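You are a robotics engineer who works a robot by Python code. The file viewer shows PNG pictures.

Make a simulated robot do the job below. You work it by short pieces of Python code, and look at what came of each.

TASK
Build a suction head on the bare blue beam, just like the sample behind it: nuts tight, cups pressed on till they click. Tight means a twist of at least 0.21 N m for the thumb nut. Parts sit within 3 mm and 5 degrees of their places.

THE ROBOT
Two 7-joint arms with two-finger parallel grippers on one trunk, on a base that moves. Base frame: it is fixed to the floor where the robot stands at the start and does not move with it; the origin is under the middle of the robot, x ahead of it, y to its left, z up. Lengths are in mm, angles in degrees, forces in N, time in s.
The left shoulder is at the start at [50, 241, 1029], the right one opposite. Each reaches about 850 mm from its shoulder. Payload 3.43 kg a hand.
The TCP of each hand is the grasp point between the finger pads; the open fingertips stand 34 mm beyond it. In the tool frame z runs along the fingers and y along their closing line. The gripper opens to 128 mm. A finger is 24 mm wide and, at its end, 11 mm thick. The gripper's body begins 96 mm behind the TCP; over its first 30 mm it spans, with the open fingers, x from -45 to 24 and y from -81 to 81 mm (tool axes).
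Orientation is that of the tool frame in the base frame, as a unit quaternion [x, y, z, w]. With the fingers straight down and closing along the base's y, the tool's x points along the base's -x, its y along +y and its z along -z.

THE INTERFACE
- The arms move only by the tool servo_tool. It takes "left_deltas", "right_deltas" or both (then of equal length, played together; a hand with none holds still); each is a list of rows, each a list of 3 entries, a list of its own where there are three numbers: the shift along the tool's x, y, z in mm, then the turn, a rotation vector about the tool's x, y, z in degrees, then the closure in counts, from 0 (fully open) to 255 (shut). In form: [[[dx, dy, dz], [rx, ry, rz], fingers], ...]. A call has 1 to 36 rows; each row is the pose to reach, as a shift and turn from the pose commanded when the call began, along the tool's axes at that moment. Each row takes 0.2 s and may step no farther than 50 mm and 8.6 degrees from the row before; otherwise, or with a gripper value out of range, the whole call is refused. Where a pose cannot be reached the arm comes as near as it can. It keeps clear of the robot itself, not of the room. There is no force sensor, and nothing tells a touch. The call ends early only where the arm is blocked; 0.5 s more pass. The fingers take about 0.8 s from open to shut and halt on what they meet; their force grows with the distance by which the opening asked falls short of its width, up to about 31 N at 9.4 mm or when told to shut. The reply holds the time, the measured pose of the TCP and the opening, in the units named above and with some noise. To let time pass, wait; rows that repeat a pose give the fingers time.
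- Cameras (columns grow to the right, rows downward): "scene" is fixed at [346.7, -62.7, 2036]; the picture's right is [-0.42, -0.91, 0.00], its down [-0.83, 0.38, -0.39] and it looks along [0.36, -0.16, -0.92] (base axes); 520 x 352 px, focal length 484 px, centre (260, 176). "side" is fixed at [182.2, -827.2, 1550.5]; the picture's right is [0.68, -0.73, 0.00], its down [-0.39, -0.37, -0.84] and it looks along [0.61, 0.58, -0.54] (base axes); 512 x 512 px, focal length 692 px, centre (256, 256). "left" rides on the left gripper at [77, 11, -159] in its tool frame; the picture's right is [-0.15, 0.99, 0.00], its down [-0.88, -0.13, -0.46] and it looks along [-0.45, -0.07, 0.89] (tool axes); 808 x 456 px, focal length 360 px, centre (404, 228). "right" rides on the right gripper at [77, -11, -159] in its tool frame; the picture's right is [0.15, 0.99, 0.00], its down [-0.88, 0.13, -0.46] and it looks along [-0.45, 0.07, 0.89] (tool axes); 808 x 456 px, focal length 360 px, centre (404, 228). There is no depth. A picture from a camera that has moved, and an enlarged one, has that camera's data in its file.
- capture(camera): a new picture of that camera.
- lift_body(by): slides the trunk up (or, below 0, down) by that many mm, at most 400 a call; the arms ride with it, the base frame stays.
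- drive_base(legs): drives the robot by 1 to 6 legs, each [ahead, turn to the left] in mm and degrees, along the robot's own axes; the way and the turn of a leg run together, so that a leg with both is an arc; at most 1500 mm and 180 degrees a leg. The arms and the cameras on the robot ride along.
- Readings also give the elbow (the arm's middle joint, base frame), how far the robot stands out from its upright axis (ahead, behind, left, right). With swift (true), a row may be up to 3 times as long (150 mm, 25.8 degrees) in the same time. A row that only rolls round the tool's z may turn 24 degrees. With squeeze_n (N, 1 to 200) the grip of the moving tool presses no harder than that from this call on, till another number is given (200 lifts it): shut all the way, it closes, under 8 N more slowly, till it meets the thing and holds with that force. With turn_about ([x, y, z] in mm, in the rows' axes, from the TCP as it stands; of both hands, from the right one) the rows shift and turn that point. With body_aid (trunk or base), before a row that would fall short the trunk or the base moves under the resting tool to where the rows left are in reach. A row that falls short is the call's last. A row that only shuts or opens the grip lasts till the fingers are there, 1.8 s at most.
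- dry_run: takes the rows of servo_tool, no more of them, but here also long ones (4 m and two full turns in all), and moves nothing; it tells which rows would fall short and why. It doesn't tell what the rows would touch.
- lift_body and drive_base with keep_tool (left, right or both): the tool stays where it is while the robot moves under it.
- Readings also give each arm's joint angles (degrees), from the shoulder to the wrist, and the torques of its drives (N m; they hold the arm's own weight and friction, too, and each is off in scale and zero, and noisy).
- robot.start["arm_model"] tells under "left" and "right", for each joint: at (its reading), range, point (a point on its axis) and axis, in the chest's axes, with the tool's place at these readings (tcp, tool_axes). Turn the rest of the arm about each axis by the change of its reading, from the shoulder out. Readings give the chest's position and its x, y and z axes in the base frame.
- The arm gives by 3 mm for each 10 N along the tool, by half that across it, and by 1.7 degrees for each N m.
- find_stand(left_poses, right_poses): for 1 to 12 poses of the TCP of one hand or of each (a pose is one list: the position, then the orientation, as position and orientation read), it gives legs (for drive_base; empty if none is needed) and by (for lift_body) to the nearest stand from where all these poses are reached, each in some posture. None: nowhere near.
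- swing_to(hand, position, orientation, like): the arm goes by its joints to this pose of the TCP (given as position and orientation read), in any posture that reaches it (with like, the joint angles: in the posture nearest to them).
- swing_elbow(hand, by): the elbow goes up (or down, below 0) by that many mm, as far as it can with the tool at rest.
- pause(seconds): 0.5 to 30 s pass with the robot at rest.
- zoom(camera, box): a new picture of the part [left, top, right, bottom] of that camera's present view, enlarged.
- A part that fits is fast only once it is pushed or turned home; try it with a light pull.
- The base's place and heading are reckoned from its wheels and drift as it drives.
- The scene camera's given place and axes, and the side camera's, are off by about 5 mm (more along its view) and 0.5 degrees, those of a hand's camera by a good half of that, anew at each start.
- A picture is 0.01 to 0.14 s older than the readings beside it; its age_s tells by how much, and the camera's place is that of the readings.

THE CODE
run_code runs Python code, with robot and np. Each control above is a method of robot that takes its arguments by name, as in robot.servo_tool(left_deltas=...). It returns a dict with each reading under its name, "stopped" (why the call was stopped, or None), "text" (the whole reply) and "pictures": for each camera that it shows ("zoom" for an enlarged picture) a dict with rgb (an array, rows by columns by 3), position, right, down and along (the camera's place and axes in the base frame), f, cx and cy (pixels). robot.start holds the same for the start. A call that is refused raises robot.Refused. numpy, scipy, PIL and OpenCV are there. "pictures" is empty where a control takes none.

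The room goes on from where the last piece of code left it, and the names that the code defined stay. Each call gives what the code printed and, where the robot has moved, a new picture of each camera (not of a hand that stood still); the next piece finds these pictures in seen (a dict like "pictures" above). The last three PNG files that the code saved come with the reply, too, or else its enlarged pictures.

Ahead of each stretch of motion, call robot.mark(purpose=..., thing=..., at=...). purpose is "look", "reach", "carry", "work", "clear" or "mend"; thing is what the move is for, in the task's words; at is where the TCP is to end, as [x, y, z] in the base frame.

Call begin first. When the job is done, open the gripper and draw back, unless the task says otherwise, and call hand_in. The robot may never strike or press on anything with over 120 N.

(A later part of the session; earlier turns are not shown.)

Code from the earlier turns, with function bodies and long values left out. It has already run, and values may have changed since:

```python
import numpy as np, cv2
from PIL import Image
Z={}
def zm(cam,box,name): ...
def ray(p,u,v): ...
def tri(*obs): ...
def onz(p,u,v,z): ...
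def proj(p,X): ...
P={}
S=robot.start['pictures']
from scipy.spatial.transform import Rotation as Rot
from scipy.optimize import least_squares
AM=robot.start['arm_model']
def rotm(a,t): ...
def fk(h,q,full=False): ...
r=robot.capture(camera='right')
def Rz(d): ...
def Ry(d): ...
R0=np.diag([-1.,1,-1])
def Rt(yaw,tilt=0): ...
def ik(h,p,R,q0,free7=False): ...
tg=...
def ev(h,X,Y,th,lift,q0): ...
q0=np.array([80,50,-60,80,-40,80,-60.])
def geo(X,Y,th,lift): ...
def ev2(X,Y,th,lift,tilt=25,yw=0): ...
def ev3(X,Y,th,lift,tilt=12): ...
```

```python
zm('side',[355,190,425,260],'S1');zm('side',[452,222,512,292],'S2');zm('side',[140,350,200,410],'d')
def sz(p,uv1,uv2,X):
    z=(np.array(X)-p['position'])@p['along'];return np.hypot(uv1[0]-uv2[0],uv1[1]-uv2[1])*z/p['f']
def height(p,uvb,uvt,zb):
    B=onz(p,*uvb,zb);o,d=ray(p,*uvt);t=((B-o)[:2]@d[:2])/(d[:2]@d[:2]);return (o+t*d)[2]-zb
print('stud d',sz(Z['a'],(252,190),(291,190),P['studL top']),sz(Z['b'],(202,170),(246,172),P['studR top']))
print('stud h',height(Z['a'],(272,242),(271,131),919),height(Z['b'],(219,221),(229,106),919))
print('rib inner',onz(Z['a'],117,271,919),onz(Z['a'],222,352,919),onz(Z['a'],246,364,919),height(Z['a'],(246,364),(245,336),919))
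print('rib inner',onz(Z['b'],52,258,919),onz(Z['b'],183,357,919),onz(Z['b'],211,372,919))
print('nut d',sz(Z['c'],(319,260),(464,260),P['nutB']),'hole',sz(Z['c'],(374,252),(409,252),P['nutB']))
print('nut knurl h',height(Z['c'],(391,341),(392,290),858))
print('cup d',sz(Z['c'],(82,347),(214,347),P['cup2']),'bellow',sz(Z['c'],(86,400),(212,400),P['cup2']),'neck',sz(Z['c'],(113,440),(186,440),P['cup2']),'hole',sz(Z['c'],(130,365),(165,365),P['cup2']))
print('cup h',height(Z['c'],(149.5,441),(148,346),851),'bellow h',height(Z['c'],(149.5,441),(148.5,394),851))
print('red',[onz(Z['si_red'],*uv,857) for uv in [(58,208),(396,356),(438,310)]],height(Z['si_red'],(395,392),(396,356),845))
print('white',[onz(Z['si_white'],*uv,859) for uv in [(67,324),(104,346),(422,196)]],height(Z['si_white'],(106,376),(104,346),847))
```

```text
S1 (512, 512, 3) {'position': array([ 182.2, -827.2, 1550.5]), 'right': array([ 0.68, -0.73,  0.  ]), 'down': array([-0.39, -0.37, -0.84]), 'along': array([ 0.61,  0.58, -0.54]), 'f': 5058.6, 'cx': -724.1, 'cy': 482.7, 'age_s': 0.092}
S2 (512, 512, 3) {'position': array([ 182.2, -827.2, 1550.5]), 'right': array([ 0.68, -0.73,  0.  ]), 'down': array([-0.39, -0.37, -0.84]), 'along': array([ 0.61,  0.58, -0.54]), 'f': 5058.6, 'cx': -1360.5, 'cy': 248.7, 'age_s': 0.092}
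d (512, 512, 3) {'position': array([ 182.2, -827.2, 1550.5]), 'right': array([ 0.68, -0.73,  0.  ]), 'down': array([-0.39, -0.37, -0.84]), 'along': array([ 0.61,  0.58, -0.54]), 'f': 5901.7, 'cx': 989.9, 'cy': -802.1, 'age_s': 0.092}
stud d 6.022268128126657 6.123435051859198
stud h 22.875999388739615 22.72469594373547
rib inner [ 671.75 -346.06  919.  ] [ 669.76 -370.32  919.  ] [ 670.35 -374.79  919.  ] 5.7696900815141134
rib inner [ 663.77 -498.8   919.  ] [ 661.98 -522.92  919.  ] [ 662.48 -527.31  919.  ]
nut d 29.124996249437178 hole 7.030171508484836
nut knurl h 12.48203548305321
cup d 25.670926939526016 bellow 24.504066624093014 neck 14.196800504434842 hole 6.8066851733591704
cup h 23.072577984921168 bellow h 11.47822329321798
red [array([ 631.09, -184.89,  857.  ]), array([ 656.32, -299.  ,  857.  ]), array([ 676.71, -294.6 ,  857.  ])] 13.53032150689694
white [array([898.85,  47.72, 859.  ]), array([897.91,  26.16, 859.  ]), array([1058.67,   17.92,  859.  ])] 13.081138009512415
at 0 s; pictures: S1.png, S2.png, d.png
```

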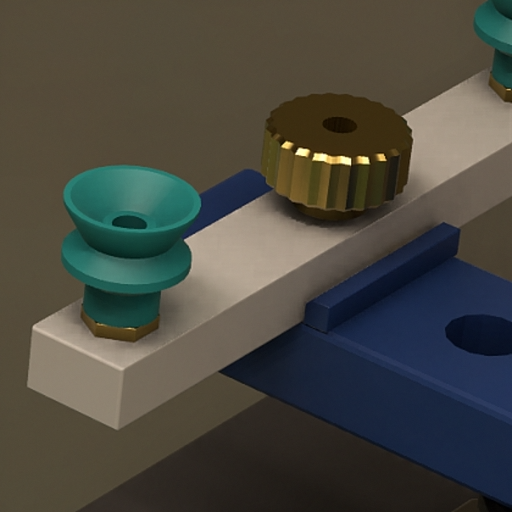

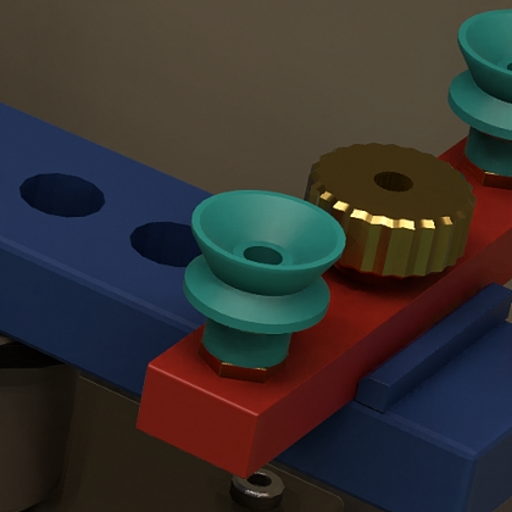

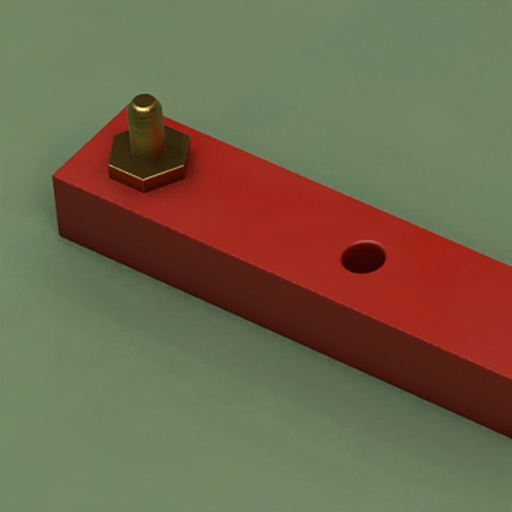

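```python
zm('right',[235,135,335,235],'fA');zm('right',[480,170,580,270],'fB')
robot.mark(purpose='reach',thing='white bar',at=[597,-148,1327])
r=robot.lift_body(by=160);print(r['text'])
r=robot.drive_base(legs=[[330,0]]);print(r['text'])
last=r
```

```text
fA (456, 808, 3) {'position': array([ 189.6, -159.8, 1324.7]), 'right': array([-0.15,  0.99,  0.  ]), 'down': array([0.88, 0.13, 0.46]), 'along': array([ 0.45,  0.07, -0.89]), 'f': 1639.8, 'cx': 946.6, 'cy': 424.1, 'age_s': 0.075}
fB (456, 808, 3) {'position': array([ 189.6, -159.8, 1324.7]), 'right': array([-0.15,  0.99,  0.  ]), 'down': array([0.88, 0.13, 0.46]), 'along': array([ 0.45,  0.07, -0.89]), 'f': 1639.8, 'cx': -170.6, 'cy': 264.5, 'age_s': 0.075}
time_s: 2.5
left_position: [376.2, 437.8, 1289.7]
left_orientation: [0.001, 1.0, 0.0, 0.0]
left_grip_width: 127.7
left_joint angles: [130.2, -13.4, 81.0, 74.6, 53.8, 115.1, 107.2]
left_joint torques: [10.53, 0.15, -6.48, -1.56, -0.21, 0.05, 0.07]
left_elbow: [282.0, 188.1, 1391.3]
right_position: [266.8, -147.1, 1325.8]
right_orientation: [0.0, 1.0, 0.0, 0.0]
right_grip_width: 128.0
right_joint angles: [149.9, 34.4, -90.0, 95.0, -33.6, 115.0, -105.7]
right_joint torques: [7.62, -2.69, 3.31, -4.5, 0.12, 0.11, -0.05]
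right_elbow: [186.8, -399.1, 1418.8]
trunk travel left (down, up): [-360.0, 41.0]
robot x, y, heading: [1.4, 3.8, 0.3]
stands out: [422.0, 280.0, 519.0, 460.0]
chest position: [-0.3, -0.6, 1186.8]
chest axes: [[1.0, 0.0, -0.0002], [0.0, 1.0, -0.0001], [0.0002, 0.0001, 1.0]]
time_s: 9.1
left_position: [685.4, 440.2, 1290.9]
left_orientation: [-0.001, 1.0, -0.001, 0.0]
left_grip_width: 127.7
left_joint angles: [130.3, -13.4, 81.0, 74.5, 53.8, 115.2, 107.2]
left_joint torques: [10.36, -1.08, -6.07, -1.61, -0.08, -0.04, -0.03]
left_elbow: [593.0, 187.8, 1390.2]
right_position: [577.9, -146.0, 1326.8]
right_orientation: [-0.001, 1.0, 0.001, 0.0]
right_grip_width: 128.0
right_joint angles: [150.0, 34.4, -89.9, 94.8, -33.6, 115.2, -105.7]
right_joint torques: [6.87, -2.28, 3.06, -4.13, 0.01, 0.05, 0.01]
right_elbow: [496.4, -396.2, 1418.2]
trunk travel left (down, up): [-360.0, 41.0]
robot x, y, heading: [310.2, -0.1, 0.0]
stands out: [421.0, 280.0, 519.0, 460.0]
chest position: [310.4, 0.2, 1188.4]
chest axes: [[1.0, 0.0038, 0.0], [-0.0038, 1.0, 0.0], [0.0, 0.0, 1.0]]
stopped in leg 1: the robot was blocked (the scanner: something stands in the base's way); the commanded pose is now the measured one
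at 9 s; pictures: scene, right, left, side, fA.png, fB.png
```

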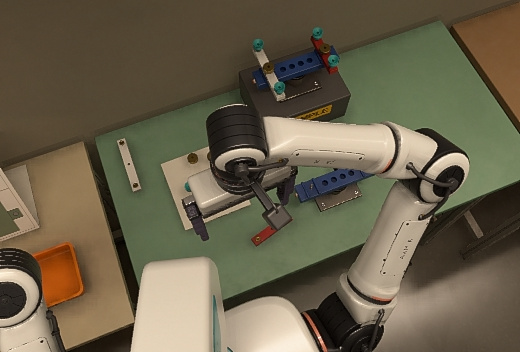

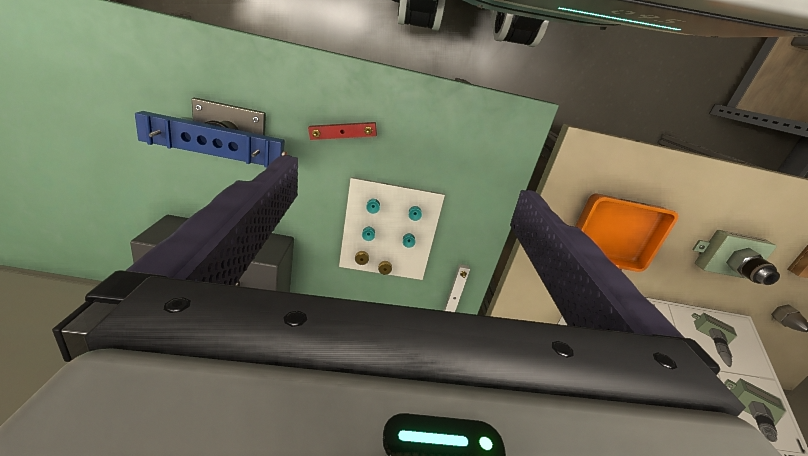

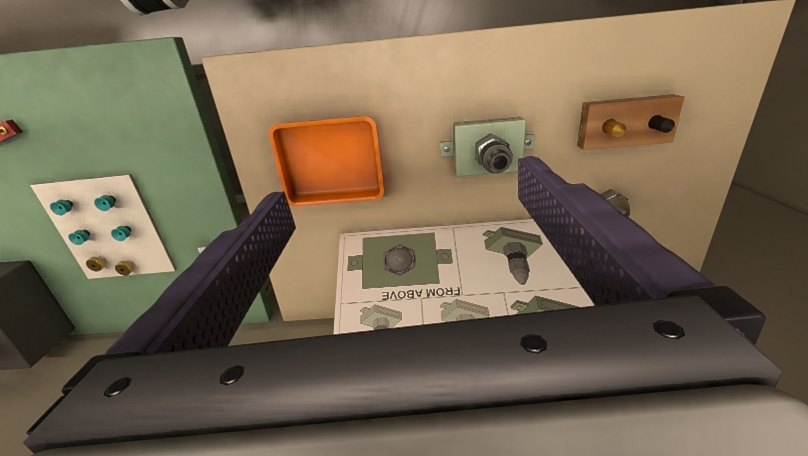

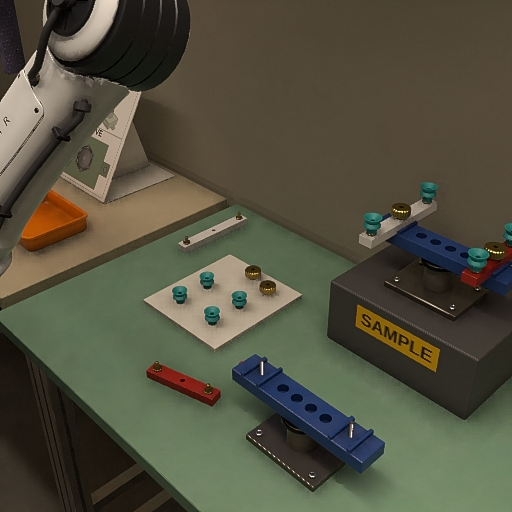

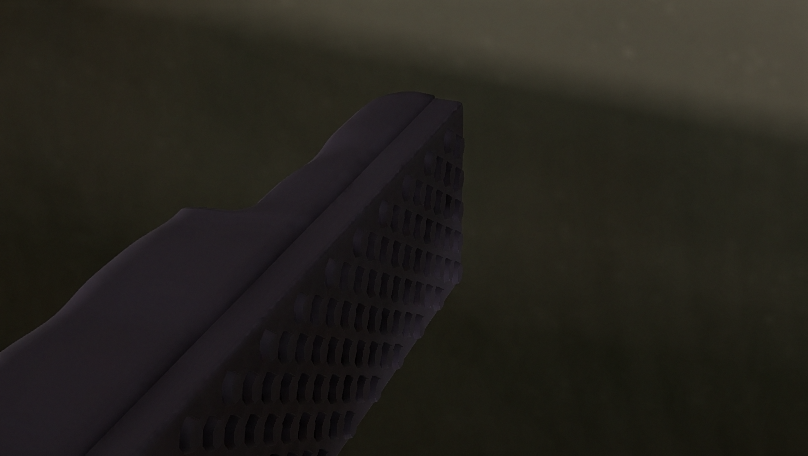

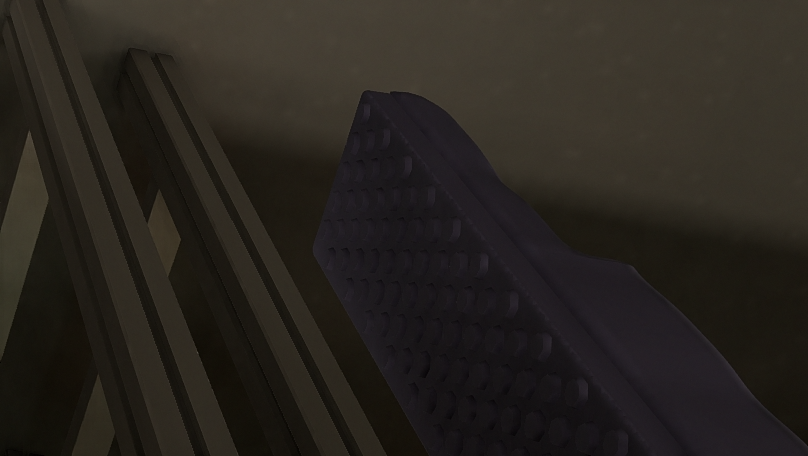

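```python
np.set_printoptions(precision=4,suppress=True,linewidth=170)
for i in range(4):
    p=robot.capture(camera='right')['pictures']['right'];print(p['position'],p['right'],p['along'],p['age_s'])
print(seen['right']['position'],seen['right']['right'],last['right_position'])
zm('right',[125,85,305,185],'r1a');zm('right',[325,170,485,320],'r1b');zm('right',[295,105,395,160],'r1c')
print(robot.dry_run(right_deltas=[[[0,0,0],[0,0,0],0]])['text'])
```

```text
[ 499.8 -157.3 1485.3] [-0.1482  0.989   0.0015] [ 0.4518  0.0691 -0.8894] 0.08
[ 499.8 -157.3 1485.3] [-0.1482  0.989   0.0015] [ 0.4518  0.0691 -0.8894] 0.08
[ 499.8 -157.3 1485.3] [-0.1482  0.989   0.0015] [ 0.4518  0.0691 -0.8894] 0.08
[ 499.8 -157.3 1485.3] [-0.1482  0.989   0.0015] [ 0.4518  0.0691 -0.8894] 0.08
[ 499.8 -157.3 1485.3] [-0.1482  0.989   0.0015] [577.9, -146.0, 1326.8]
r1a (456, 808, 3) {'position': array([ 499.8, -157.3, 1485.3]), 'right': array([-0.1482,  0.989 ,  0.0015]), 'down': array([0.8797, 0.1312, 0.4571]), 'along': array([ 0.4518,  0.0691, -0.8894]), 'f': 1614.2, 'cx': 1252.4, 'cy': 645.5, 'age_s': 0.08}
r1b (456, 808, 3) {'position': array([ 499.8, -157.3, 1485.3]), 'right': array([-0.1482,  0.989 ,  0.0015]), 'down': array([0.8797, 0.1312, 0.4571]), 'along': array([ 0.4518,  0.0691, -0.8894]), 'f': 1093.2, 'cx': 401.0, 'cy': 176.3, 'age_s': 0.08}
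r1c (456, 808, 3) {'position': array([ 499.8, -157.3, 1485.3]), 'right': array([-0.1482,  0.989 ,  0.0015]), 'down': array([0.8797, 0.1312, 0.4571]), 'along': array([ 0.4518,  0.0691, -0.8894]), 'f': 2905.6, 'cx': 880.7, 'cy': 999.6, 'age_s': 0.08}
every row is in reach
at 9 s; pictures: scene, side, r1a.png, r1b.png, r1c.png
```

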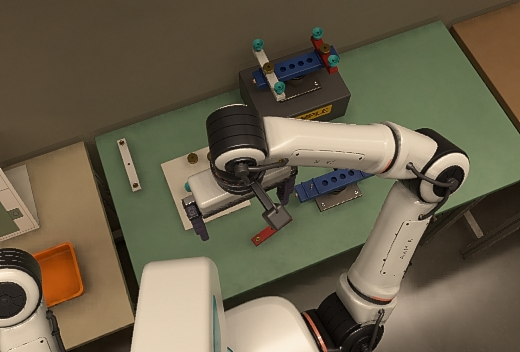

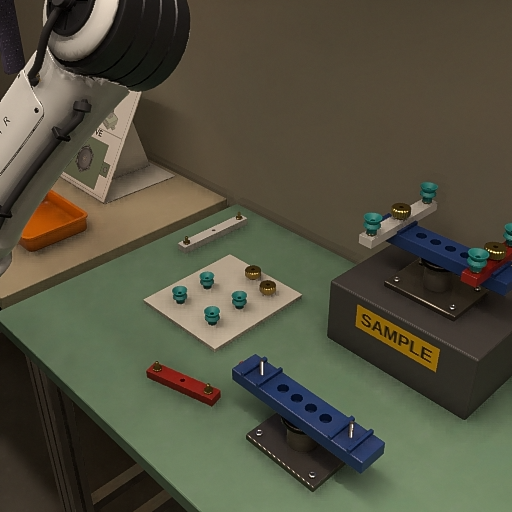

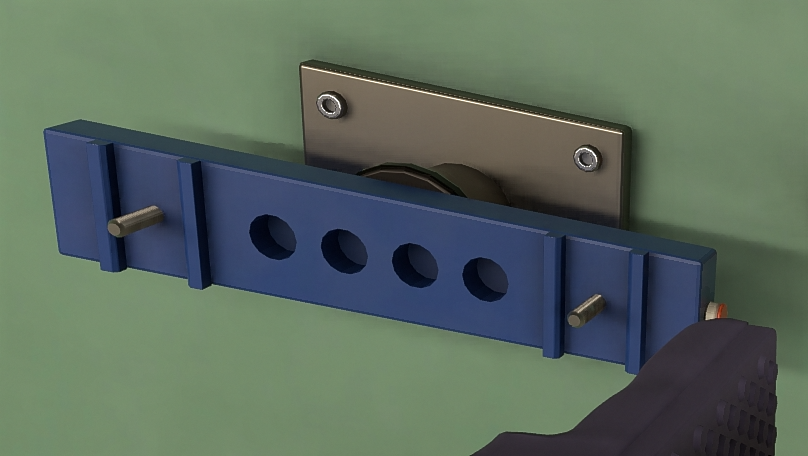

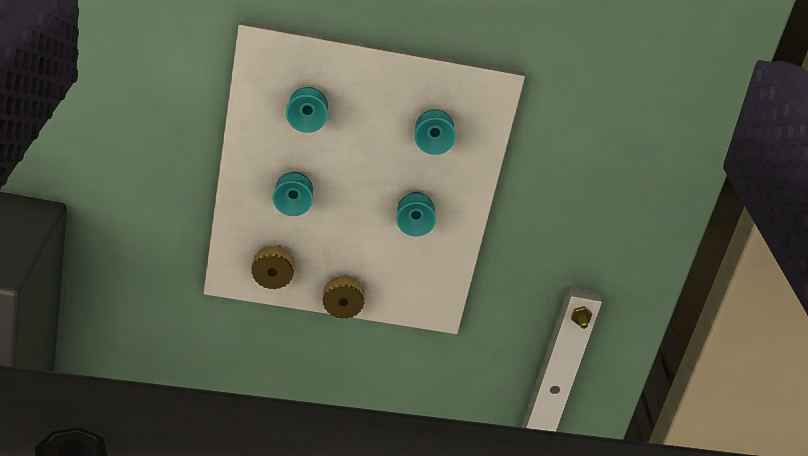

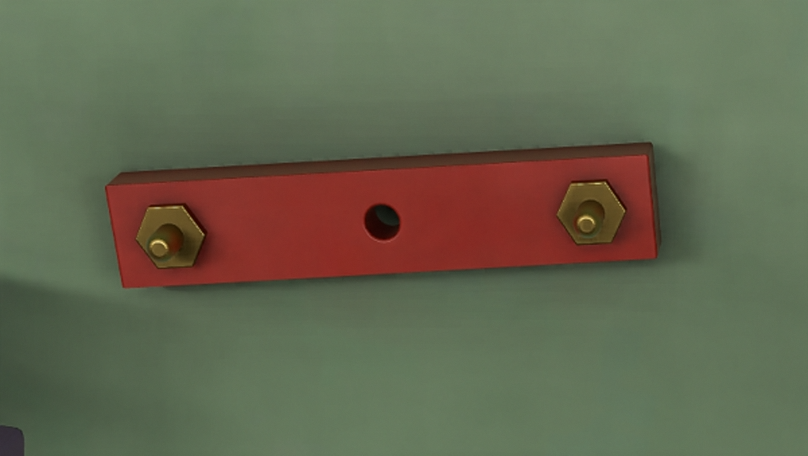

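```python
np.set_printoptions(precision=2,suppress=True,linewidth=170)
# nominal camera in tool frame, from the start pictures
def camR(p): 
    M=np.array([p['right'],p['down'],p['along']]).T;U,_,V=np.linalg.svd(M);return U@V
Rs=[Rot.from_quat(robot.start['right_orientation']).as_matrix().T@camR(S['right']),Rot.from_quat(last['right_orientation']).as_matrix().T@camR(Z['r1a'])]
print(np.round(Rs[0],4).tolist(),np.round(Rs[1],4).tolist())
Rl=Rot.from_quat(robot.start['left_orientation']).as_matrix().T@camR(S['left']);print(np.round(Rl,4).tolist())
Rc0=Rot.from_matrix(Rs).mean().as_matrix();tc0=np.array([77.3,-11.3,-158.8])
def toolcam(p,Rc=None,tc=None):
    Rc=Rc0 if Rc is None else Rc;tc=tc0 if tc is None else tc
    q=dict(p);q['position']=tc;q['right'],q['down'],q['along']=Rc.T;return q
for n,uv in [('fA',(463,103)),('fA',(461,277)),('fB',(364,92)),('fB',(313,250))]:
    print(n,onz(toolcam(Z[n]),*uv,34))
O1={'studR top':('r1a',115,229),'studL top':('r1a',574,320),'hole1':('r1a',486,279),'hole4':('r1a',272,237),
'red hole':('r1c',382,222),'red nip R':('r1c',158,248),'red nip L':('r1c',585,223),
'nutA':('r1b',343.5,302),'nutB':('r1b',272,272),'white hole':('r1b',555,390),'white nip near':('r1b',583.5,323),
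'mat nr':('r1b',239,24),'mat nl':('r1b',524,75),'mat fl':('r1b',458,333),'mat fr':('r1b',204,294)}
for k,(n,u,v) in O1.items():
    x=onz(Z[n],u,v,P[k][2]);print(k,x,x-P[k])
```

```text
[[0.1432, -0.8799, -0.4531], [0.9897, 0.1266, 0.067], [-0.0016, -0.458, 0.8889]] [[0.1463, -0.88, -0.452], [0.9892, 0.1303, 0.0664], [0.0005, -0.4568, 0.8896]]
[[-0.145, -0.881, -0.4504], [0.9894, -0.1289, -0.0664], [0.0004, -0.4552, 0.8904]]
fA [ 13.7  -60.59  34.  ]
fA [ -9.   -60.58  34.  ]
fB [12.95 66.   34.  ]
fB [-9.5  65.85 34.  ]
studR top [ 677.01 -513.4   942.56] [-11.35  -1.1    0.  ]
studL top [ 685.35 -362.86  944.  ] [-10.59  -1.73   0.  ]
hole1 [ 683.1  -401.89  920.29] [-11.25  -1.83   0.  ]
hole4 [ 679.31 -474.94  919.52] [-11.49  -2.2    0.  ]
red hole [ 649.92 -241.58  857.05] [-8.55 -2.05  0.  ]
red nip R [ 659.05 -285.88  870.51] [-9.58 -2.24  0.  ]
red nip L [ 640.47 -197.73  871.2 ] [-8.91 -2.68  0.  ]
nutA [ 911.86 -133.66  870.29] [-11.24  -4.59   0.  ]
nutB [ 895.45 -183.46  870.02] [-11.34  -4.27   0.  ]
white hole [971.08  25.67 860.07] [-9.99 -6.58  0.  ]
white nip near [901.76  28.38 874.88] [-10.98  -5.85   0.  ]
mat nr [ 734.   -221.14  849.59] [-9.9  -2.75  0.  ]
mat nl [740.37 -42.86 851.51] [-8.04 -3.57  0.  ]
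mat fl [937.3  -50.28 853.19] [-11.28  -4.48   0.  ]
mat fr [ 932.71 -229.04  850.56] [-11.21  -3.95   0.  ]
at 9 s; pictures: none, as the robot has not moved
```

```python
CMD={'p':np.array([577.3,-146.3,1326.5]),'R':Rot.from_quat([-0.0005,1,0.0005,0]).as_matrix(),'g':0}
LOG=[]
def cnt(w): return int(round(np.clip(255*(1-w/128.),0,255)))
def ypr(R):
    M=R@R0.T;e=Rot.from_matrix(M).as_euler('ZYX',degrees=True);return np.array([e[0],-e[1],e[2]])
def mkrows(poses):
    rows=[]
    for p,R,g in poses:
        rows.append([list(map(float,CMD['R'].T@(p-CMD['p']))),list(map(float,np.degrees(Rot.from_matrix(CMD['R'].T@R).as_rotvec()))),int(g)])
    return rows
def path(wps,v=40,w=7.5,g=None,n=None,g_span=(0,1),start=None,rnd=25):
    # smooth path through waypoints [(p,R)], corners rounded, eased at both ends
    p0,Ra,g0=(CMD['p'],CMD['R'],CMD['g']) if start is None else start
    g=g0 if g is None else g
    ps=[np.array(p0,float)]+[np.array(a,float) for a,b in wps];Rs=[Ra]+[b for a,b in wps]
    L=[max(np.linalg.norm(ps[i+1]-ps[i])/v,np.degrees(Rot.from_matrix(Rs[i].T@Rs[i+1]).magnitude())/w,1e-6) for i in range(len(wps))]
    T=np.r_[0,np.cumsum(L)]
    def at(t):
        i=min(np.searchsorted(T,t,'right')-1,len(L)-1);s=(t-T[i])/L[i]
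        return ps[i]+(ps[i+1]-ps[i])*s,Rs[i]@Rot.from_rotvec(Rot.from_matrix(Rs[i].T@Rs[i+1]).as_rotvec()*s).as_matrix()
    if n is None: n=max(2,int(np.ceil(T[-1]*1.0+2)))
    sp=np.array([min(1,(i+.5)/2,(n-i-.5)/2) for i in range(n)]);ts=np.cumsum(sp)/sp.sum()*T[-1]
    out=[]
    for i,t in enumerate(ts):
        p,R=at(min(t,T[-1]))
        d=min(rnd/v,t,T[-1]-t)
        if len(wps)>1 and d>1e-6: p=np.mean([at(t+k*d)[0] for k in np.linspace(-1,1,9)],0)
        s=np.clip(((i+1)/n-g_span[0])/(g_span[1]-g_span[0]),0,1)
        out.append((p,R,int(round(g0+(g-g0)*s))))
    return out
def report(r):
    global last
    last=r
    pm=np.array(r['right_position']);Rm=Rot.from_quat(r['right_orientation']).as_matrix()
    s='t %.1f cmd %s %s | meas %s %s w %.1f'%(r['time_s'],CMD['p'],ypr(CMD['R']),pm,ypr(Rm),r['right_grip_width'])
    pc=r['pictures'].get('right')
    if pc is not None:
        Rk=camR(pc)@Rc0.T;pk=pc['position']-Rk@tc0;s+=' | cam %s %s'%(pk,ypr(Rk))
    print(s);print('   q',r['right_joint angles'],'tq',r['right_joint torques'],'chest',r['chest position'],'elbow',r['right_elbow'],'stopped',r['stopped'])
    LOG.append(dict(cp=CMD['p'].copy(),cR=CMD['R'].copy(),r={k:v for k,v in r.items() if k!='pictures'},cam=None if pc is None else {k:v for k,v in pc.items() if k!='rgb'}))
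def play(poses,dry=False,quiet=False,**kw):
    rows=mkrows(poses)
    if dry: 
        print(len(rows),robot.dry_run(right_deltas=rows)['text']);return
    r=robot.servo_tool(right_deltas=rows,**kw)
    CMD['p'],CMD['R'],CMD['g']=np.array(poses[-1][0],float),poses[-1][1],poses[-1][2]
    if r['stopped'] or 'short' in r['text']: print('!!',r['text'])
    report(r);return r
pp=path([([630,-215,1085],Rt(-60))],g=cnt(70))
play(pp+path([([648,-244,940],Rt(-78)),([648,-244,882],Rt(-78))],start=pp[-1]),dry=True)
```

```text
19 every row is in reach
at 9 s; pictures: scene, side
```

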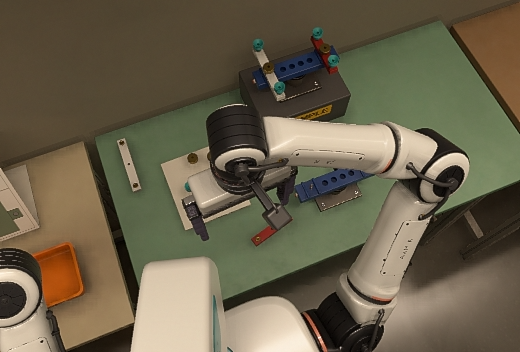

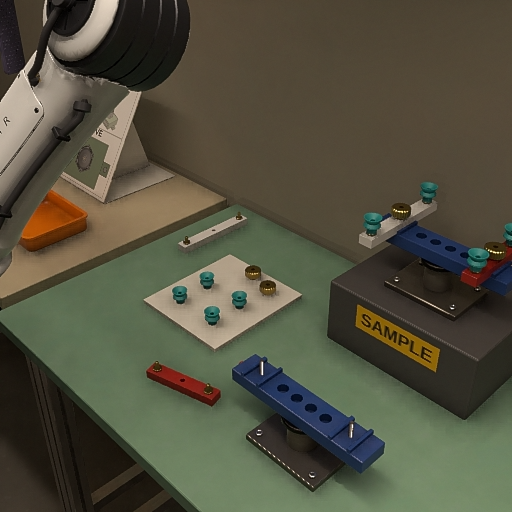

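```python
robot.mark(purpose='reach',thing='red bar',at=[648,-244,882])
r=play(path([([632,-222,1075],Rt(-62))],g=cnt(90)))
```

```text
t 11.7 cmd [ 632. -222. 1075.] [-62.  -0.   0.] | meas [ 632.3 -220.4 1075.5] [-61.69  -0.26  -0.02] w 89.7
   q [139.3, 56.0, -118.5, 129.3, -60.9, 85.3, -52.9] tq [7.65, -4.47, 4.77, -3.1, -0.05, -0.02, -0.05] chest [310.8, 0.7, 1189.4] elbow [493.4, -486.6, 1326.2] stopped None
at 12 s; pictures: scene, right, side
```

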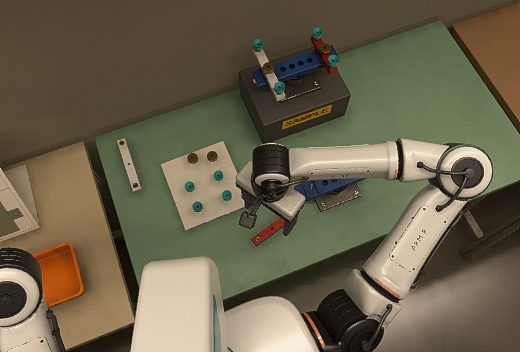

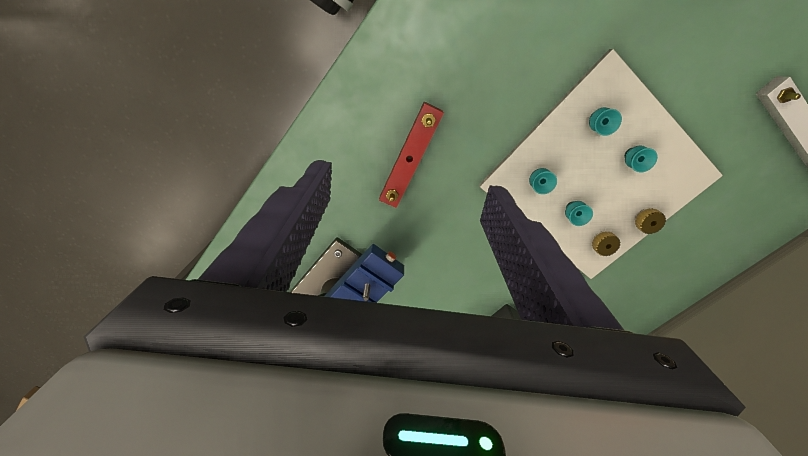

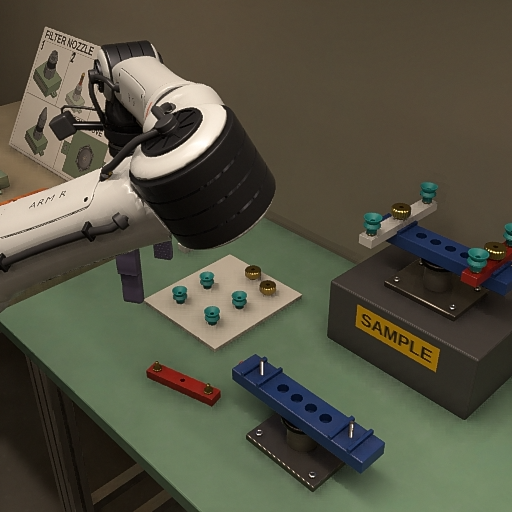

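```python
def zm(cam,box,name,show=True):
    p=robot.zoom(camera=cam,box=[float(b) for b in box])['pictures']['zoom'];Z[name]=p
    if show: Image.fromarray(p['rgb']).save(name+'.png')
    return p
def campose(p):
    Rk=camR(p)@Rc0.T;return p['position']-Rk@tc0,Rk
print(seen['right']['position'],campose(seen['right'])[0],ypr(campose(seen['right'])[1]))
zm('right',[350,95,470,215],'r2a');zm('right',[470,40,810,285],'r2b');zm('right',[300,230,430,305],'r2c')
print(campose(Z['r2a'])[0],ypr(campose(Z['r2a'])[1]))
```

```text
[ 585.  -157.1 1233. ] [ 631.24 -218.91 1073.75] [-61.54  -0.33  -0.04]
Traceback (most recent call last):
  File "code16", line 9, in <module>
    zm('right',[350,95,470,215],'r2a');zm('right',[470,40,810,285],'r2b');zm('right',[300,230,430,305],'r2c')
                                       ~~^^^^^^^^^^^^^^^^^^^^^^^^^^^^^^^^
  File "code16", line 3, in zm
    p=robot.zoom(camera=cam,box=[float(b) for b in box])['pictures']['zoom'];Z[name]=p
      ~~~~~~~~~~^^^^^^^^^^^^^^^^^^^^^^^^^^^^^^^^^^^^^^^^
Refused: 810.0 is not a number from 0 to 808
at 12 s; pictures: r2a.png
```

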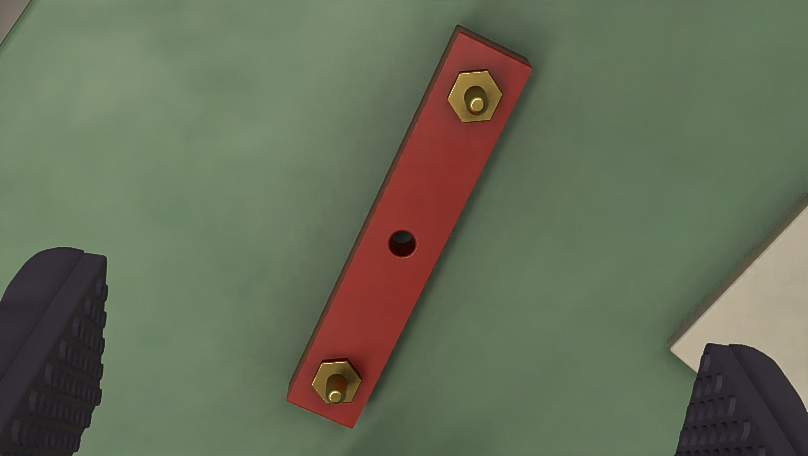

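```python
zm('right',[470,40,730,285],'r2b');zm('right',[300,230,430,305],'r2c');zm('right',[708,60,808,130],'r2d')
print(campose(Z['r2a'])[0],ypr(campose(Z['r2a'])[1]))
q=last['right_joint angles'];p,R=fk('right',q);print(p+last['chest position'],ypr(R),last['chest axes'])
```

```text
[ 631.24 -218.91 1073.75] [-61.54  -0.33  -0.04]
[ 630.83 -222.19 1074.65] [-61.83  -0.21  -0.15] [[1.0, 0.0038, 0.0001], [-0.0038, 1.0, 0.0], [-0.0001, 0.0, 1.0]]
at 12 s; pictures: r2b.png, r2c.png, r2d.png
```

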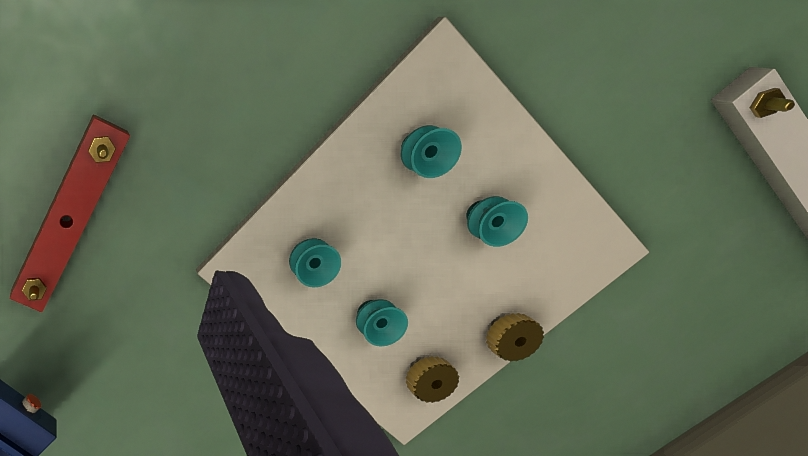

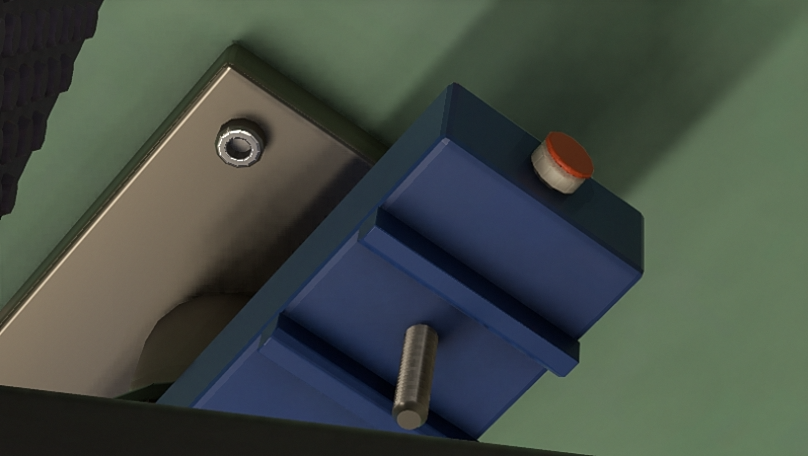

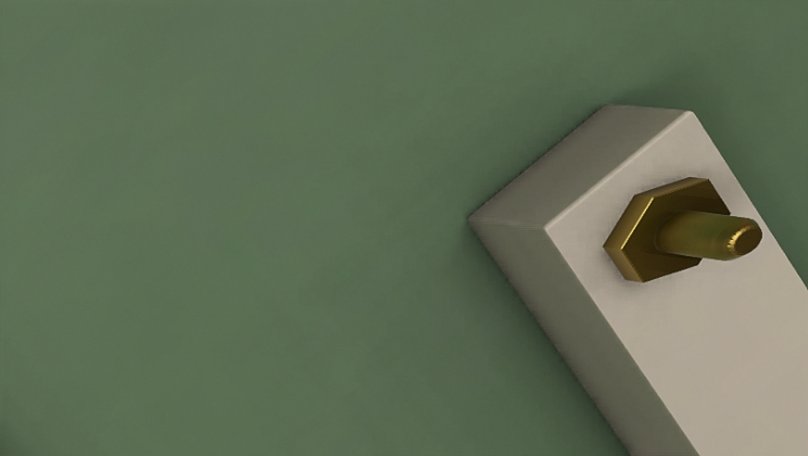

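```python
VIEW={}   # name -> prior tool pose
def fkpose(r):
    p,R=fk('right',r['right_joint angles']);C=np.array(r['chest axes']).T
    return C@p+r['chest position'],C@R
def addview(name,pic,r):
    pk,Rk=campose(pic);pm=np.array(r['right_position']);Rm=Rot.from_quat(r['right_orientation']).as_matrix();pf,Rf=fkpose(r)
    VIEW[name]=((pk+pm+pf)/3,Rot.from_matrix([Rk,Rm,Rf]).mean().as_matrix())
r_1={'right_position':[577.9,-146.0,1326.8],'right_orientation':[-0.001,1,0.001,0],'right_joint angles':[150.0,34.4,-89.9,94.8,-33.6,115.2,-105.7],'chest position':[310.4,0.2,1188.4],'chest axes':[[1.0,0.0038,0.0],[-0.0038,1.0,0.0],[0,0,1]]}
addview('r1',Z['r1a'],r_1);addview('r2',Z['r2a'],last)
def viewof(n):
    a=Z[n]['position']
    if abs(a[2]-2036)<.01: return 'scene'
    if abs(a[2]-1550.5)<.01 and abs(a[1]+827.2)<.01: return 'side'
    return n.rstrip('abcdefghijklmnopqrstuvwxyz')
OBS=[]
def ob(pt,*l):
    for n,u,v in l: OBS.append((pt,n,u,v))
ob('studL',('r1a',574,320),('r2c',409.5,419),('a',271,131),('sc_beam',249,127))
ob('studR',('r1a',115,229),('b',229,106),('sc_beam',427,61))
for i,(a,b,c) in enumerate(zip([(486,279),(415,265),(344,251),(272,237)],[(184,160.5),(225,189.5),(268,220),(312,250.5)],[(291.5,121),(320,111),(348,100.5),(375.5,90)])): ob('h%d'%(i+1),('r1a',*a),('si_beam',*b),('sc_beam',*c))
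ob('rh',('r1c',382,222),('r2a',402,243.5),('d',363.5,256.5),('sc_beam',122.5,267.5))
ob('rnL',('r1c',585,223),('r2a',476.5,103),('d',144.5,102))
ob('rnR',('r1c',158,248),('r2a',335,396),('si_red',375.5,276.5))
ob('nutA',('r1b',343.5,302),('r2b',520.5,341.5),('c',264.5,122.5),('sc_parts',207,79))
ob('nutB',('r1b',272,272),('r2b',436.5,384),('c',391.5,252),('sc_parts',276.5,72))
ob('cup1',('r1b',416,215),('r2b',497.5,221.5),('si_parts',201.5,190.5),('sc_parts',197,182))
ob('cup2',('r1b',293,194.5),('r2b',381.5,323),('c',148,365),('sc_parts',299,143))
ob('cup3',('r1b',435,132.5),('r2b',431,151.5),('si_parts',120,234),('sc_parts',225,253))
ob('cup4',('r1b',307.5,110),('r2b',315,262.5),('si_parts',217,297),('sc_parts',328,212.5))
ob('wnN',('r1b',583.5,323),('r2d',744,241),('si_white',110,290),('sc_white',285,270))
ob('wnF',('si_white',379,166),('sc_white',214,56))
ob('wh',('r1b',555,390),('si_white',249,257.5),('sc_white',253.5,171.5))
ob('mnl',('r1b',524,75),('r2b',444,17),('si_parts',11,257),('sc_parts',183,334))
ob('mfl',('r1b',458,333),('r2b',648,252),('si_parts',271,119),('sc_parts',96,102))
ob('mfr',('r1b',204,294),('r2b',404,444),('si_parts',488,241),('sc_parts',315,22))
ob('scL',('r1a',586,159),('r2c',238,147),('si_beam',112,293),('sc_beam',286.5,191))
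ob('scR',('r1a',329,105.5),('si_beam',272,419),('sc_beam',391.5,151))
FING=[('fA',463,103,1,-1,128),('fA',461,277,-1,-1,128),('fB',364,92,1,1,128),('fB',313,250,-1,1,128)]
EST={};PT={}
def rv(v): return Rot.from_rotvec(np.radians(v)).as_matrix()
def pix(n,o,Rc,X):
    d=Rc.T@(X-o);p=Z[n];return np.array([p['cx']+p['f']*d[0]/d[2],p['cy']+p['f']*d[1]/d[2]])
def BA(show=None):
    global Rc1,tc1
    names=sorted({o[0] for o in OBS});vs=list(VIEW)
    for k in names:
        if k not in PT: PT[k]=tri(*[(Z[n],u,v) for pt,n,u,v in OBS if pt==k])[0]
    x0=np.r_[np.zeros(6+12+3+6*len(vs)),np.concatenate([PT[k] for k in names])];o0=21+6*len(vs)
    vo={n:viewof(n) for _,n,_,_ in OBS}
    FR={c:camR(S[c]) for c in('side','scene')}
    def cams(x):
        Rc=rv(x[3:6])@Rc0;tc=tc0+x[:3];C={}
        for j,c in enumerate(('side','scene')): C[c]=(S[c]['position']+x[6+6*j:9+6*j],rv(x[9+6*j:12+6*j])@FR[c])
        for j,v in enumerate(vs):
            p=VIEW[v][0]+x[21+6*j:24+6*j];R=rv(x[24+6*j:27+6*j])@VIEW[v][1];C[v]=(p+R@tc,R@Rc,p,R)
        return Rc,tc,C
    def f(x):
        Rc,tc,C=cams(x);X=dict(zip(names,x[o0:].reshape(-1,3)));res=[]
        for pt,n,u,v in OBS: res.append((pix(n,*C[vo[n]][:2],X[pt])-(u,v))/1.0)
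        for n,u,v,sx,sy,w in FING: res.append((pix(n,tc,Rc,np.array([sx*(11.5+x[18]),sy*(w/2+x[19]),34+x[20]]))-(u,v))/(Z[n]['f']/1000*2))
        res+=[x[:3]/2.5,x[3:6]/.3,x[6:9]/10,x[9:12]/.6,x[12:15]/10,x[15:18]/.6,x[18:21]/[1,1,1]]
        res.append((x[21:o0].reshape(-1,6)/[.7,.7,.7,.12,.12,.12]).ravel())
        return np.concatenate(res)
    s=least_squares(f,x0,loss='soft_l1',f_scale=2.0);x=s.x
    Rc1,tc1,C=cams(x);EST.update(C);PT.update(zip(names,x[o0:].reshape(-1,3)))
    e=s.fun[:2*len(OBS)].reshape(-1,2);print('rms',np.sqrt((e**2).mean()),'ext',x[:6],'fing',x[18:21],'side',x[6:12])
    sd=np.sqrt(np.diag(np.linalg.inv(s.jac.T@s.jac)));print('sd ext',sd[:6])
    for o,ee in zip(OBS,e):
        if np.abs(ee).max()>2.5: print('  out',o,ee)
    for j,v in enumerate(vs):
        if show is None or v in show: print(v,EST[v][2],ypr(EST[v][3]),x[21+6*j:27+6*j])
    for j,k in enumerate(names):
        if show is None or k in show: print(k,PT[k],sd[o0+3*j:o0+3*j+3])
BA()
```

```text
rms 0.35272016571917564 ext [-1.13 -2.85 -0.97  0.04 -0.14 -0.2 ] fing [-0.12 -0.34  0.06] side [ 6.49 -0.23 -5.78  0.24  0.26 -0.13]
sd ext [0.9  0.73 1.74 0.15 0.15 0.16]
r1 [ 577.51 -146.12 1327.03] [0.17 0.01 0.11] [ 0.13  0.08  0.16 -0.    0.02  0.02]
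r2 [ 631.6  -220.17 1074.53] [-61.63  -0.24  -0.05] [-0.14 -0.07 -0.11 -0.01 -0.03 -0.01]
cup1 [841.33 -98.25 873.27] [1.78 1.27 3.18]
cup2 [ 838.6  -178.08  872.89] [1.62 1.28 3.  ]
cup3 [781.53 -95.98 873.5 ] [1.56 1.17 3.11]
cup4 [ 778.86 -175.55  872.7 ] [1.46 1.18 3.  ]
h1 [ 687.15 -404.4   923.1 ] [1.23 1.52 2.7 ]
h2 [ 685.64 -428.5   923.31] [1.25 1.6  2.69]
h3 [ 684.4  -452.67  923.04] [1.28 1.68 2.69]
h4 [ 683.05 -476.65  923.35] [1.31 1.77 2.69]
mfl [942.38 -52.72 853.93] [2.33 1.53 3.52]
mfr [ 936.59 -231.21  852.44] [2.05 1.58 3.27]
mnl [743.9  -45.4  853.31] [1.53 1.2  3.23]
nutA [ 916.4  -135.78  871.44] [1.97 1.41 3.18]
nutB [ 900.06 -185.63  871.17] [1.85 1.41 3.1 ]
rh [ 653.43 -244.36  859.78] [1.07 1.12 2.81]
rnL [ 643.94 -200.52  873.87] [1.04 1.01 2.8 ]
rnR [ 662.73 -288.47  873.57] [1.08 1.21 2.77]
scL [ 655.6  -391.74  858.83] [1.17 1.54 2.79]
scR [ 650.26 -485.85  858.47] [1.34 1.85 2.83]
studL [ 689.34 -365.64  945.9 ] [1.11 1.37 2.55]
studR [ 681.05 -515.7   945.33] [1.35 1.88 2.61]
wh [975.46  24.64 860.92] [2.57 1.69 3.66]
wnF [1042.03   20.57  874.52] [2.9  1.85 3.77]
wnN [907.66  27.15 875.75] [2.26 1.55 3.42]
at 12 s; pictures: none, as the robot has not moved
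```

```python
r=play(path([([653.4,-244.4,935],Rt(-78))],g=cnt(48)))
p=robot.capture(camera='right')['pictures']['right'];addview('r3',p,r)
def cam_now(view):
    p,R=EST[view][2:] if view in EST else VIEW[view]
    Rc=R@Rc1;return dict(position=p+R@tc1,right=Rc[:,0],down=Rc[:,1],along=Rc[:,2],f=359.6,cx=404.,cy=228.)
def zat(view,X,name,h=38,show=True):
    u,v=proj(cam_now(view),X);w=h*808/456
    u=np.clip(u,w,808-w);v=np.clip(v,h,456-h)
    return zm('right',[u-w,v-h,u+w,v+h],name,show)
def pred(view,name,keys):
    c=cam_now(view);c.update(f=Z[name]['f'],cx=Z[name]['cx'],cy=Z[name]['cy'])
    print(name,{k:np.round(proj(c,PT[k] if isinstance(k,str) else k),1).tolist() for k in keys})
zat('r3',PT['rh'],'r3a',h=90);pred('r3','r3a',['rh','rnL','rnR'])
zm('right',[560,0,808,260],'r3b');pred('r3','r3b',['cup1','cup2','cup3','cup4','mnl'])
```

```text
t 13.3 cmd [ 653.4 -244.4  935. ] [-78.  -0.   0.] | meas [ 653.5 -242.   933.7] [-77.98  -0.16   0.02] w 47.9
   q [117.1, 59.8, -124.3, 130.4, -86.3, 73.4, -35.8] tq [9.22, -3.51, 4.89, -0.27, -0.05, -0.02, -0.01] chest [310.8, 0.9, 1188.9] elbow [518.1, -498.4, 1255.5] stopped None
r3a {'rh': [404.0, 228.0], 'rnL': [433.4, 65.2], 'rnR': [379.2, 397.5]}
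r3b {'cup1': [819.1, 105.4], 'cup2': [632.8, 323.5], 'cup3': [677.2, 20.8], 'cup4': [503.4, 261.3], 'mnl': [647.4, -219.8]}
at 14 s; pictures: scene, right, side, r3a.png, r3b.png
```

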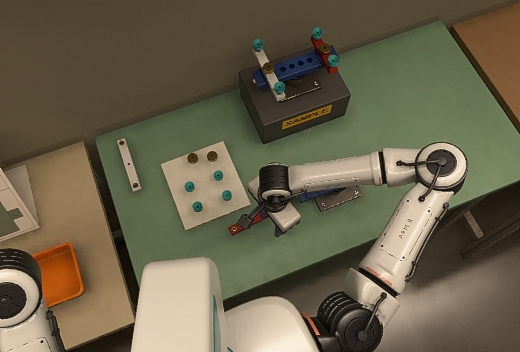

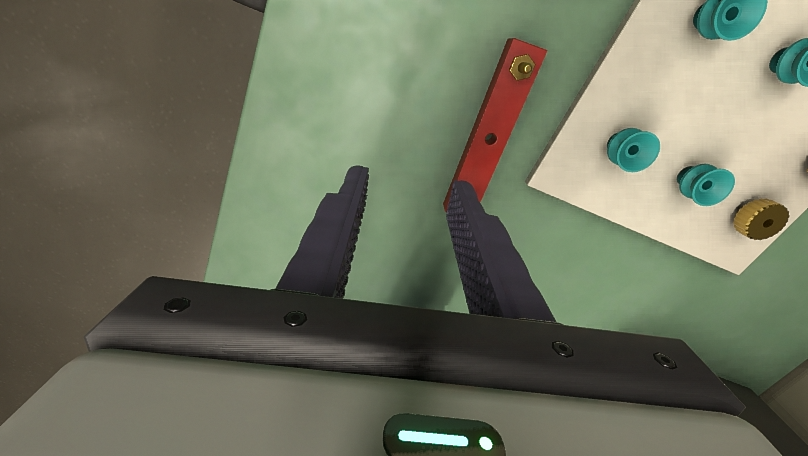

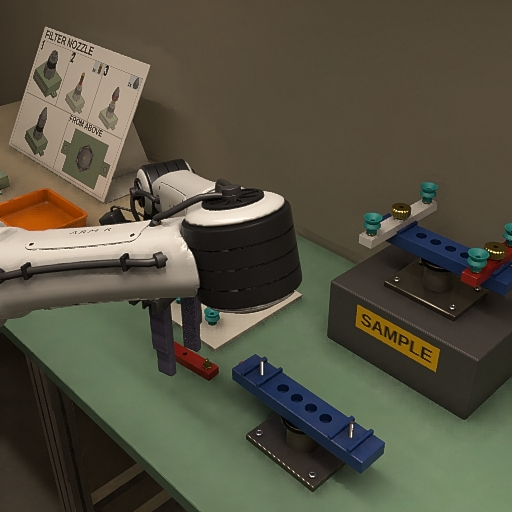

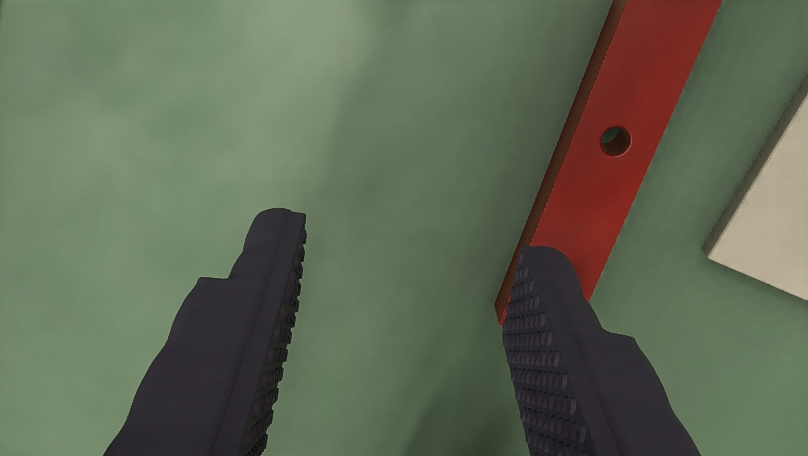

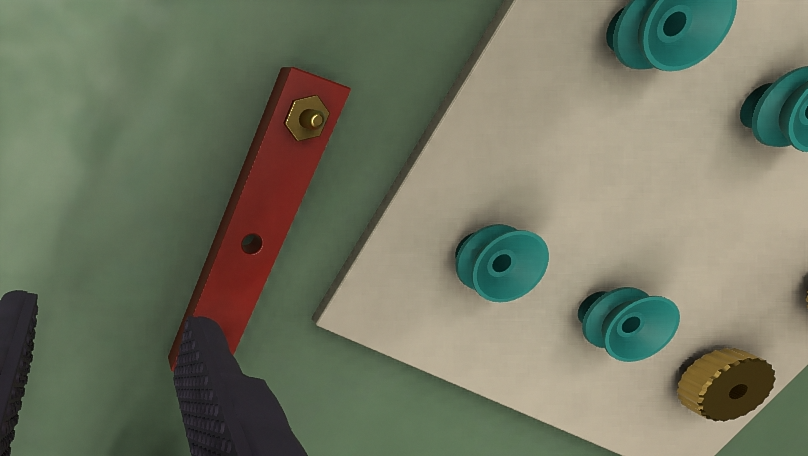

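```python
OLD=[o for o in OBS if o[0] in('rh','rnL','rnR')]
zm('right',[430,25,580,215],'r3c');zm('side',[150,320,240,400],'si_red2');zm('scene',[215,190,295,255],'sc_red2')
```

```text
at 14 s; pictures: r3c.png, si_red2.png, sc_red2.png
```

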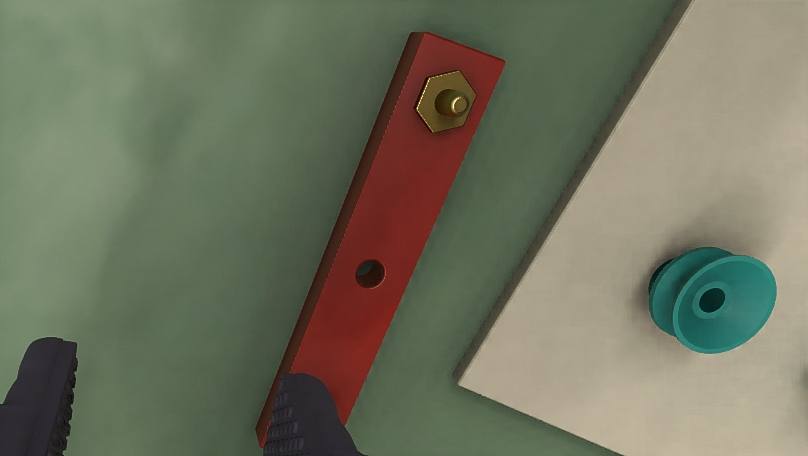

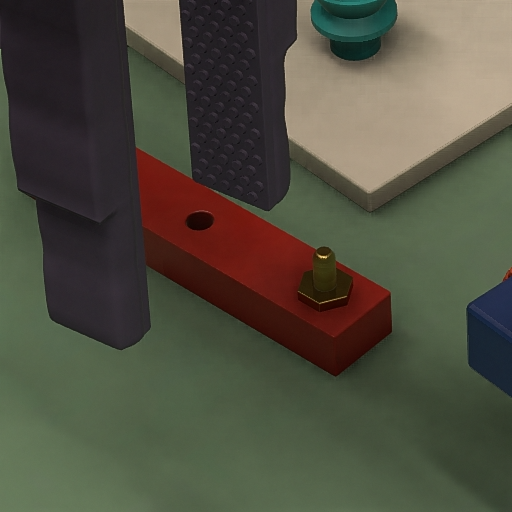

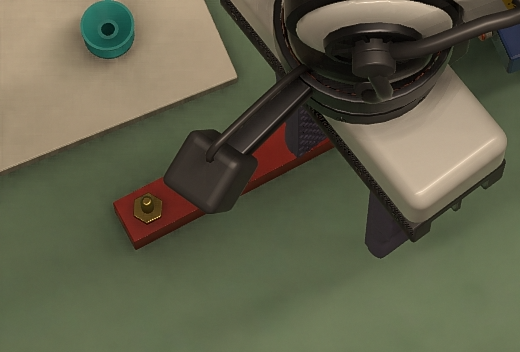

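```python
ob('rh2',('r3c',370.5,273.5),('si_red2',199.5,220),('r3a',615.5,141))
ob('rnL2',('r3c',459,104),('sc_red2',146.5,200.5))
ob('cup4',('r3c',712,300),('r3b',501.5,262.5));ob('cup2',('r3b',631,324.5));ob('cup3',('r3b',675,23));ob('nutB',('r3b',738.5,391))
ob('mnr',('r3c',459,384),('r1b',239,24),('si_red2',372,193),('sc_red2',236,77))
BA(show=['r3','rh2','rnL2','rh','rnL','studL','studR','nutA','nutB','mnr'])
def fixcam(n):
    v=viewof(n);o,Rc=EST[v][:2];q=dict(Z[n]);q['position']=o;q['right'],q['down'],q['along']=Rc.T;return q
nR=onz(fixcam('si_red2'),324,253,PT['rnL2'][2]);print(nR,np.degrees(np.arctan2(*(nR-PT['rnL2'])[[1,0]])),np.degrees(np.arctan2(*(PT['rh2']-PT['rnL2'])[[1,0]])))
print('bar corners',[onz(fixcam('r3c'),*uv,PT['rh2'][2]) for uv in [(427,32),(505,62)]])
print('side fingertips',[ (proj(fixcam('si_red2'),EST['r3'][2]+EST['r3'][3]@np.array(x))).round(1) for x in [(12,24,34),(-12,24,34),(-12,35,34),(12,-35,34),(-12,-35,34),(-12,-24,34)]])
```

```text
rms 0.4026172412404791 ext [-1.   -2.73 -1.04  0.07 -0.17 -0.18] fing [-0.11 -0.3   0.08] side [ 6.46 -1.83 -5.35  0.24  0.28 -0.12]
sd ext [0.86 0.68 1.72 0.14 0.13 0.15]
r3 [ 652.89 -241.96  935.28] [-77.96  -0.2    0.03] [-0.23  0.32  0.11  0.02 -0.02 -0.04]
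mnr [ 738.48 -224.36  851.8 ] [0.95 0.99 2.43]
nutA [ 917.18 -136.15  870.48] [1.56 1.24 2.67]
nutB [ 900.86 -186.07  870.22] [1.43 1.21 2.58]
rh [ 653.78 -245.    858.91] [0.81 0.9  2.42]
rh2 [ 696.62 -203.26  857.1 ] [0.84 0.92 2.4 ]
rnL [ 644.27 -201.06  872.98] [0.79 0.82 2.42]
rnL2 [ 692.05 -158.28  877.38] [1.67 0.86 5.24]
studL [ 689.78 -366.49  945.22] [0.9  1.12 2.25]
studR [ 681.47 -516.82  944.74] [1.16 1.54 2.3 ]
[ 694.01 -254.45  877.38] -88.83392555659977 -84.19717491963159
bar corners [array([ 683.06, -145.67,  857.1 ]), array([ 704.32, -144.73,  857.1 ])]
side fingertips [array([181.6, 167.6]), array([259.5, 199.5]), array([284.7, 174.9]), array([ 37.2, 304. ]), array([117. , 338.9]), array([144.5, 312. ])]
at 14 s; pictures: none, as the robot has not moved
```

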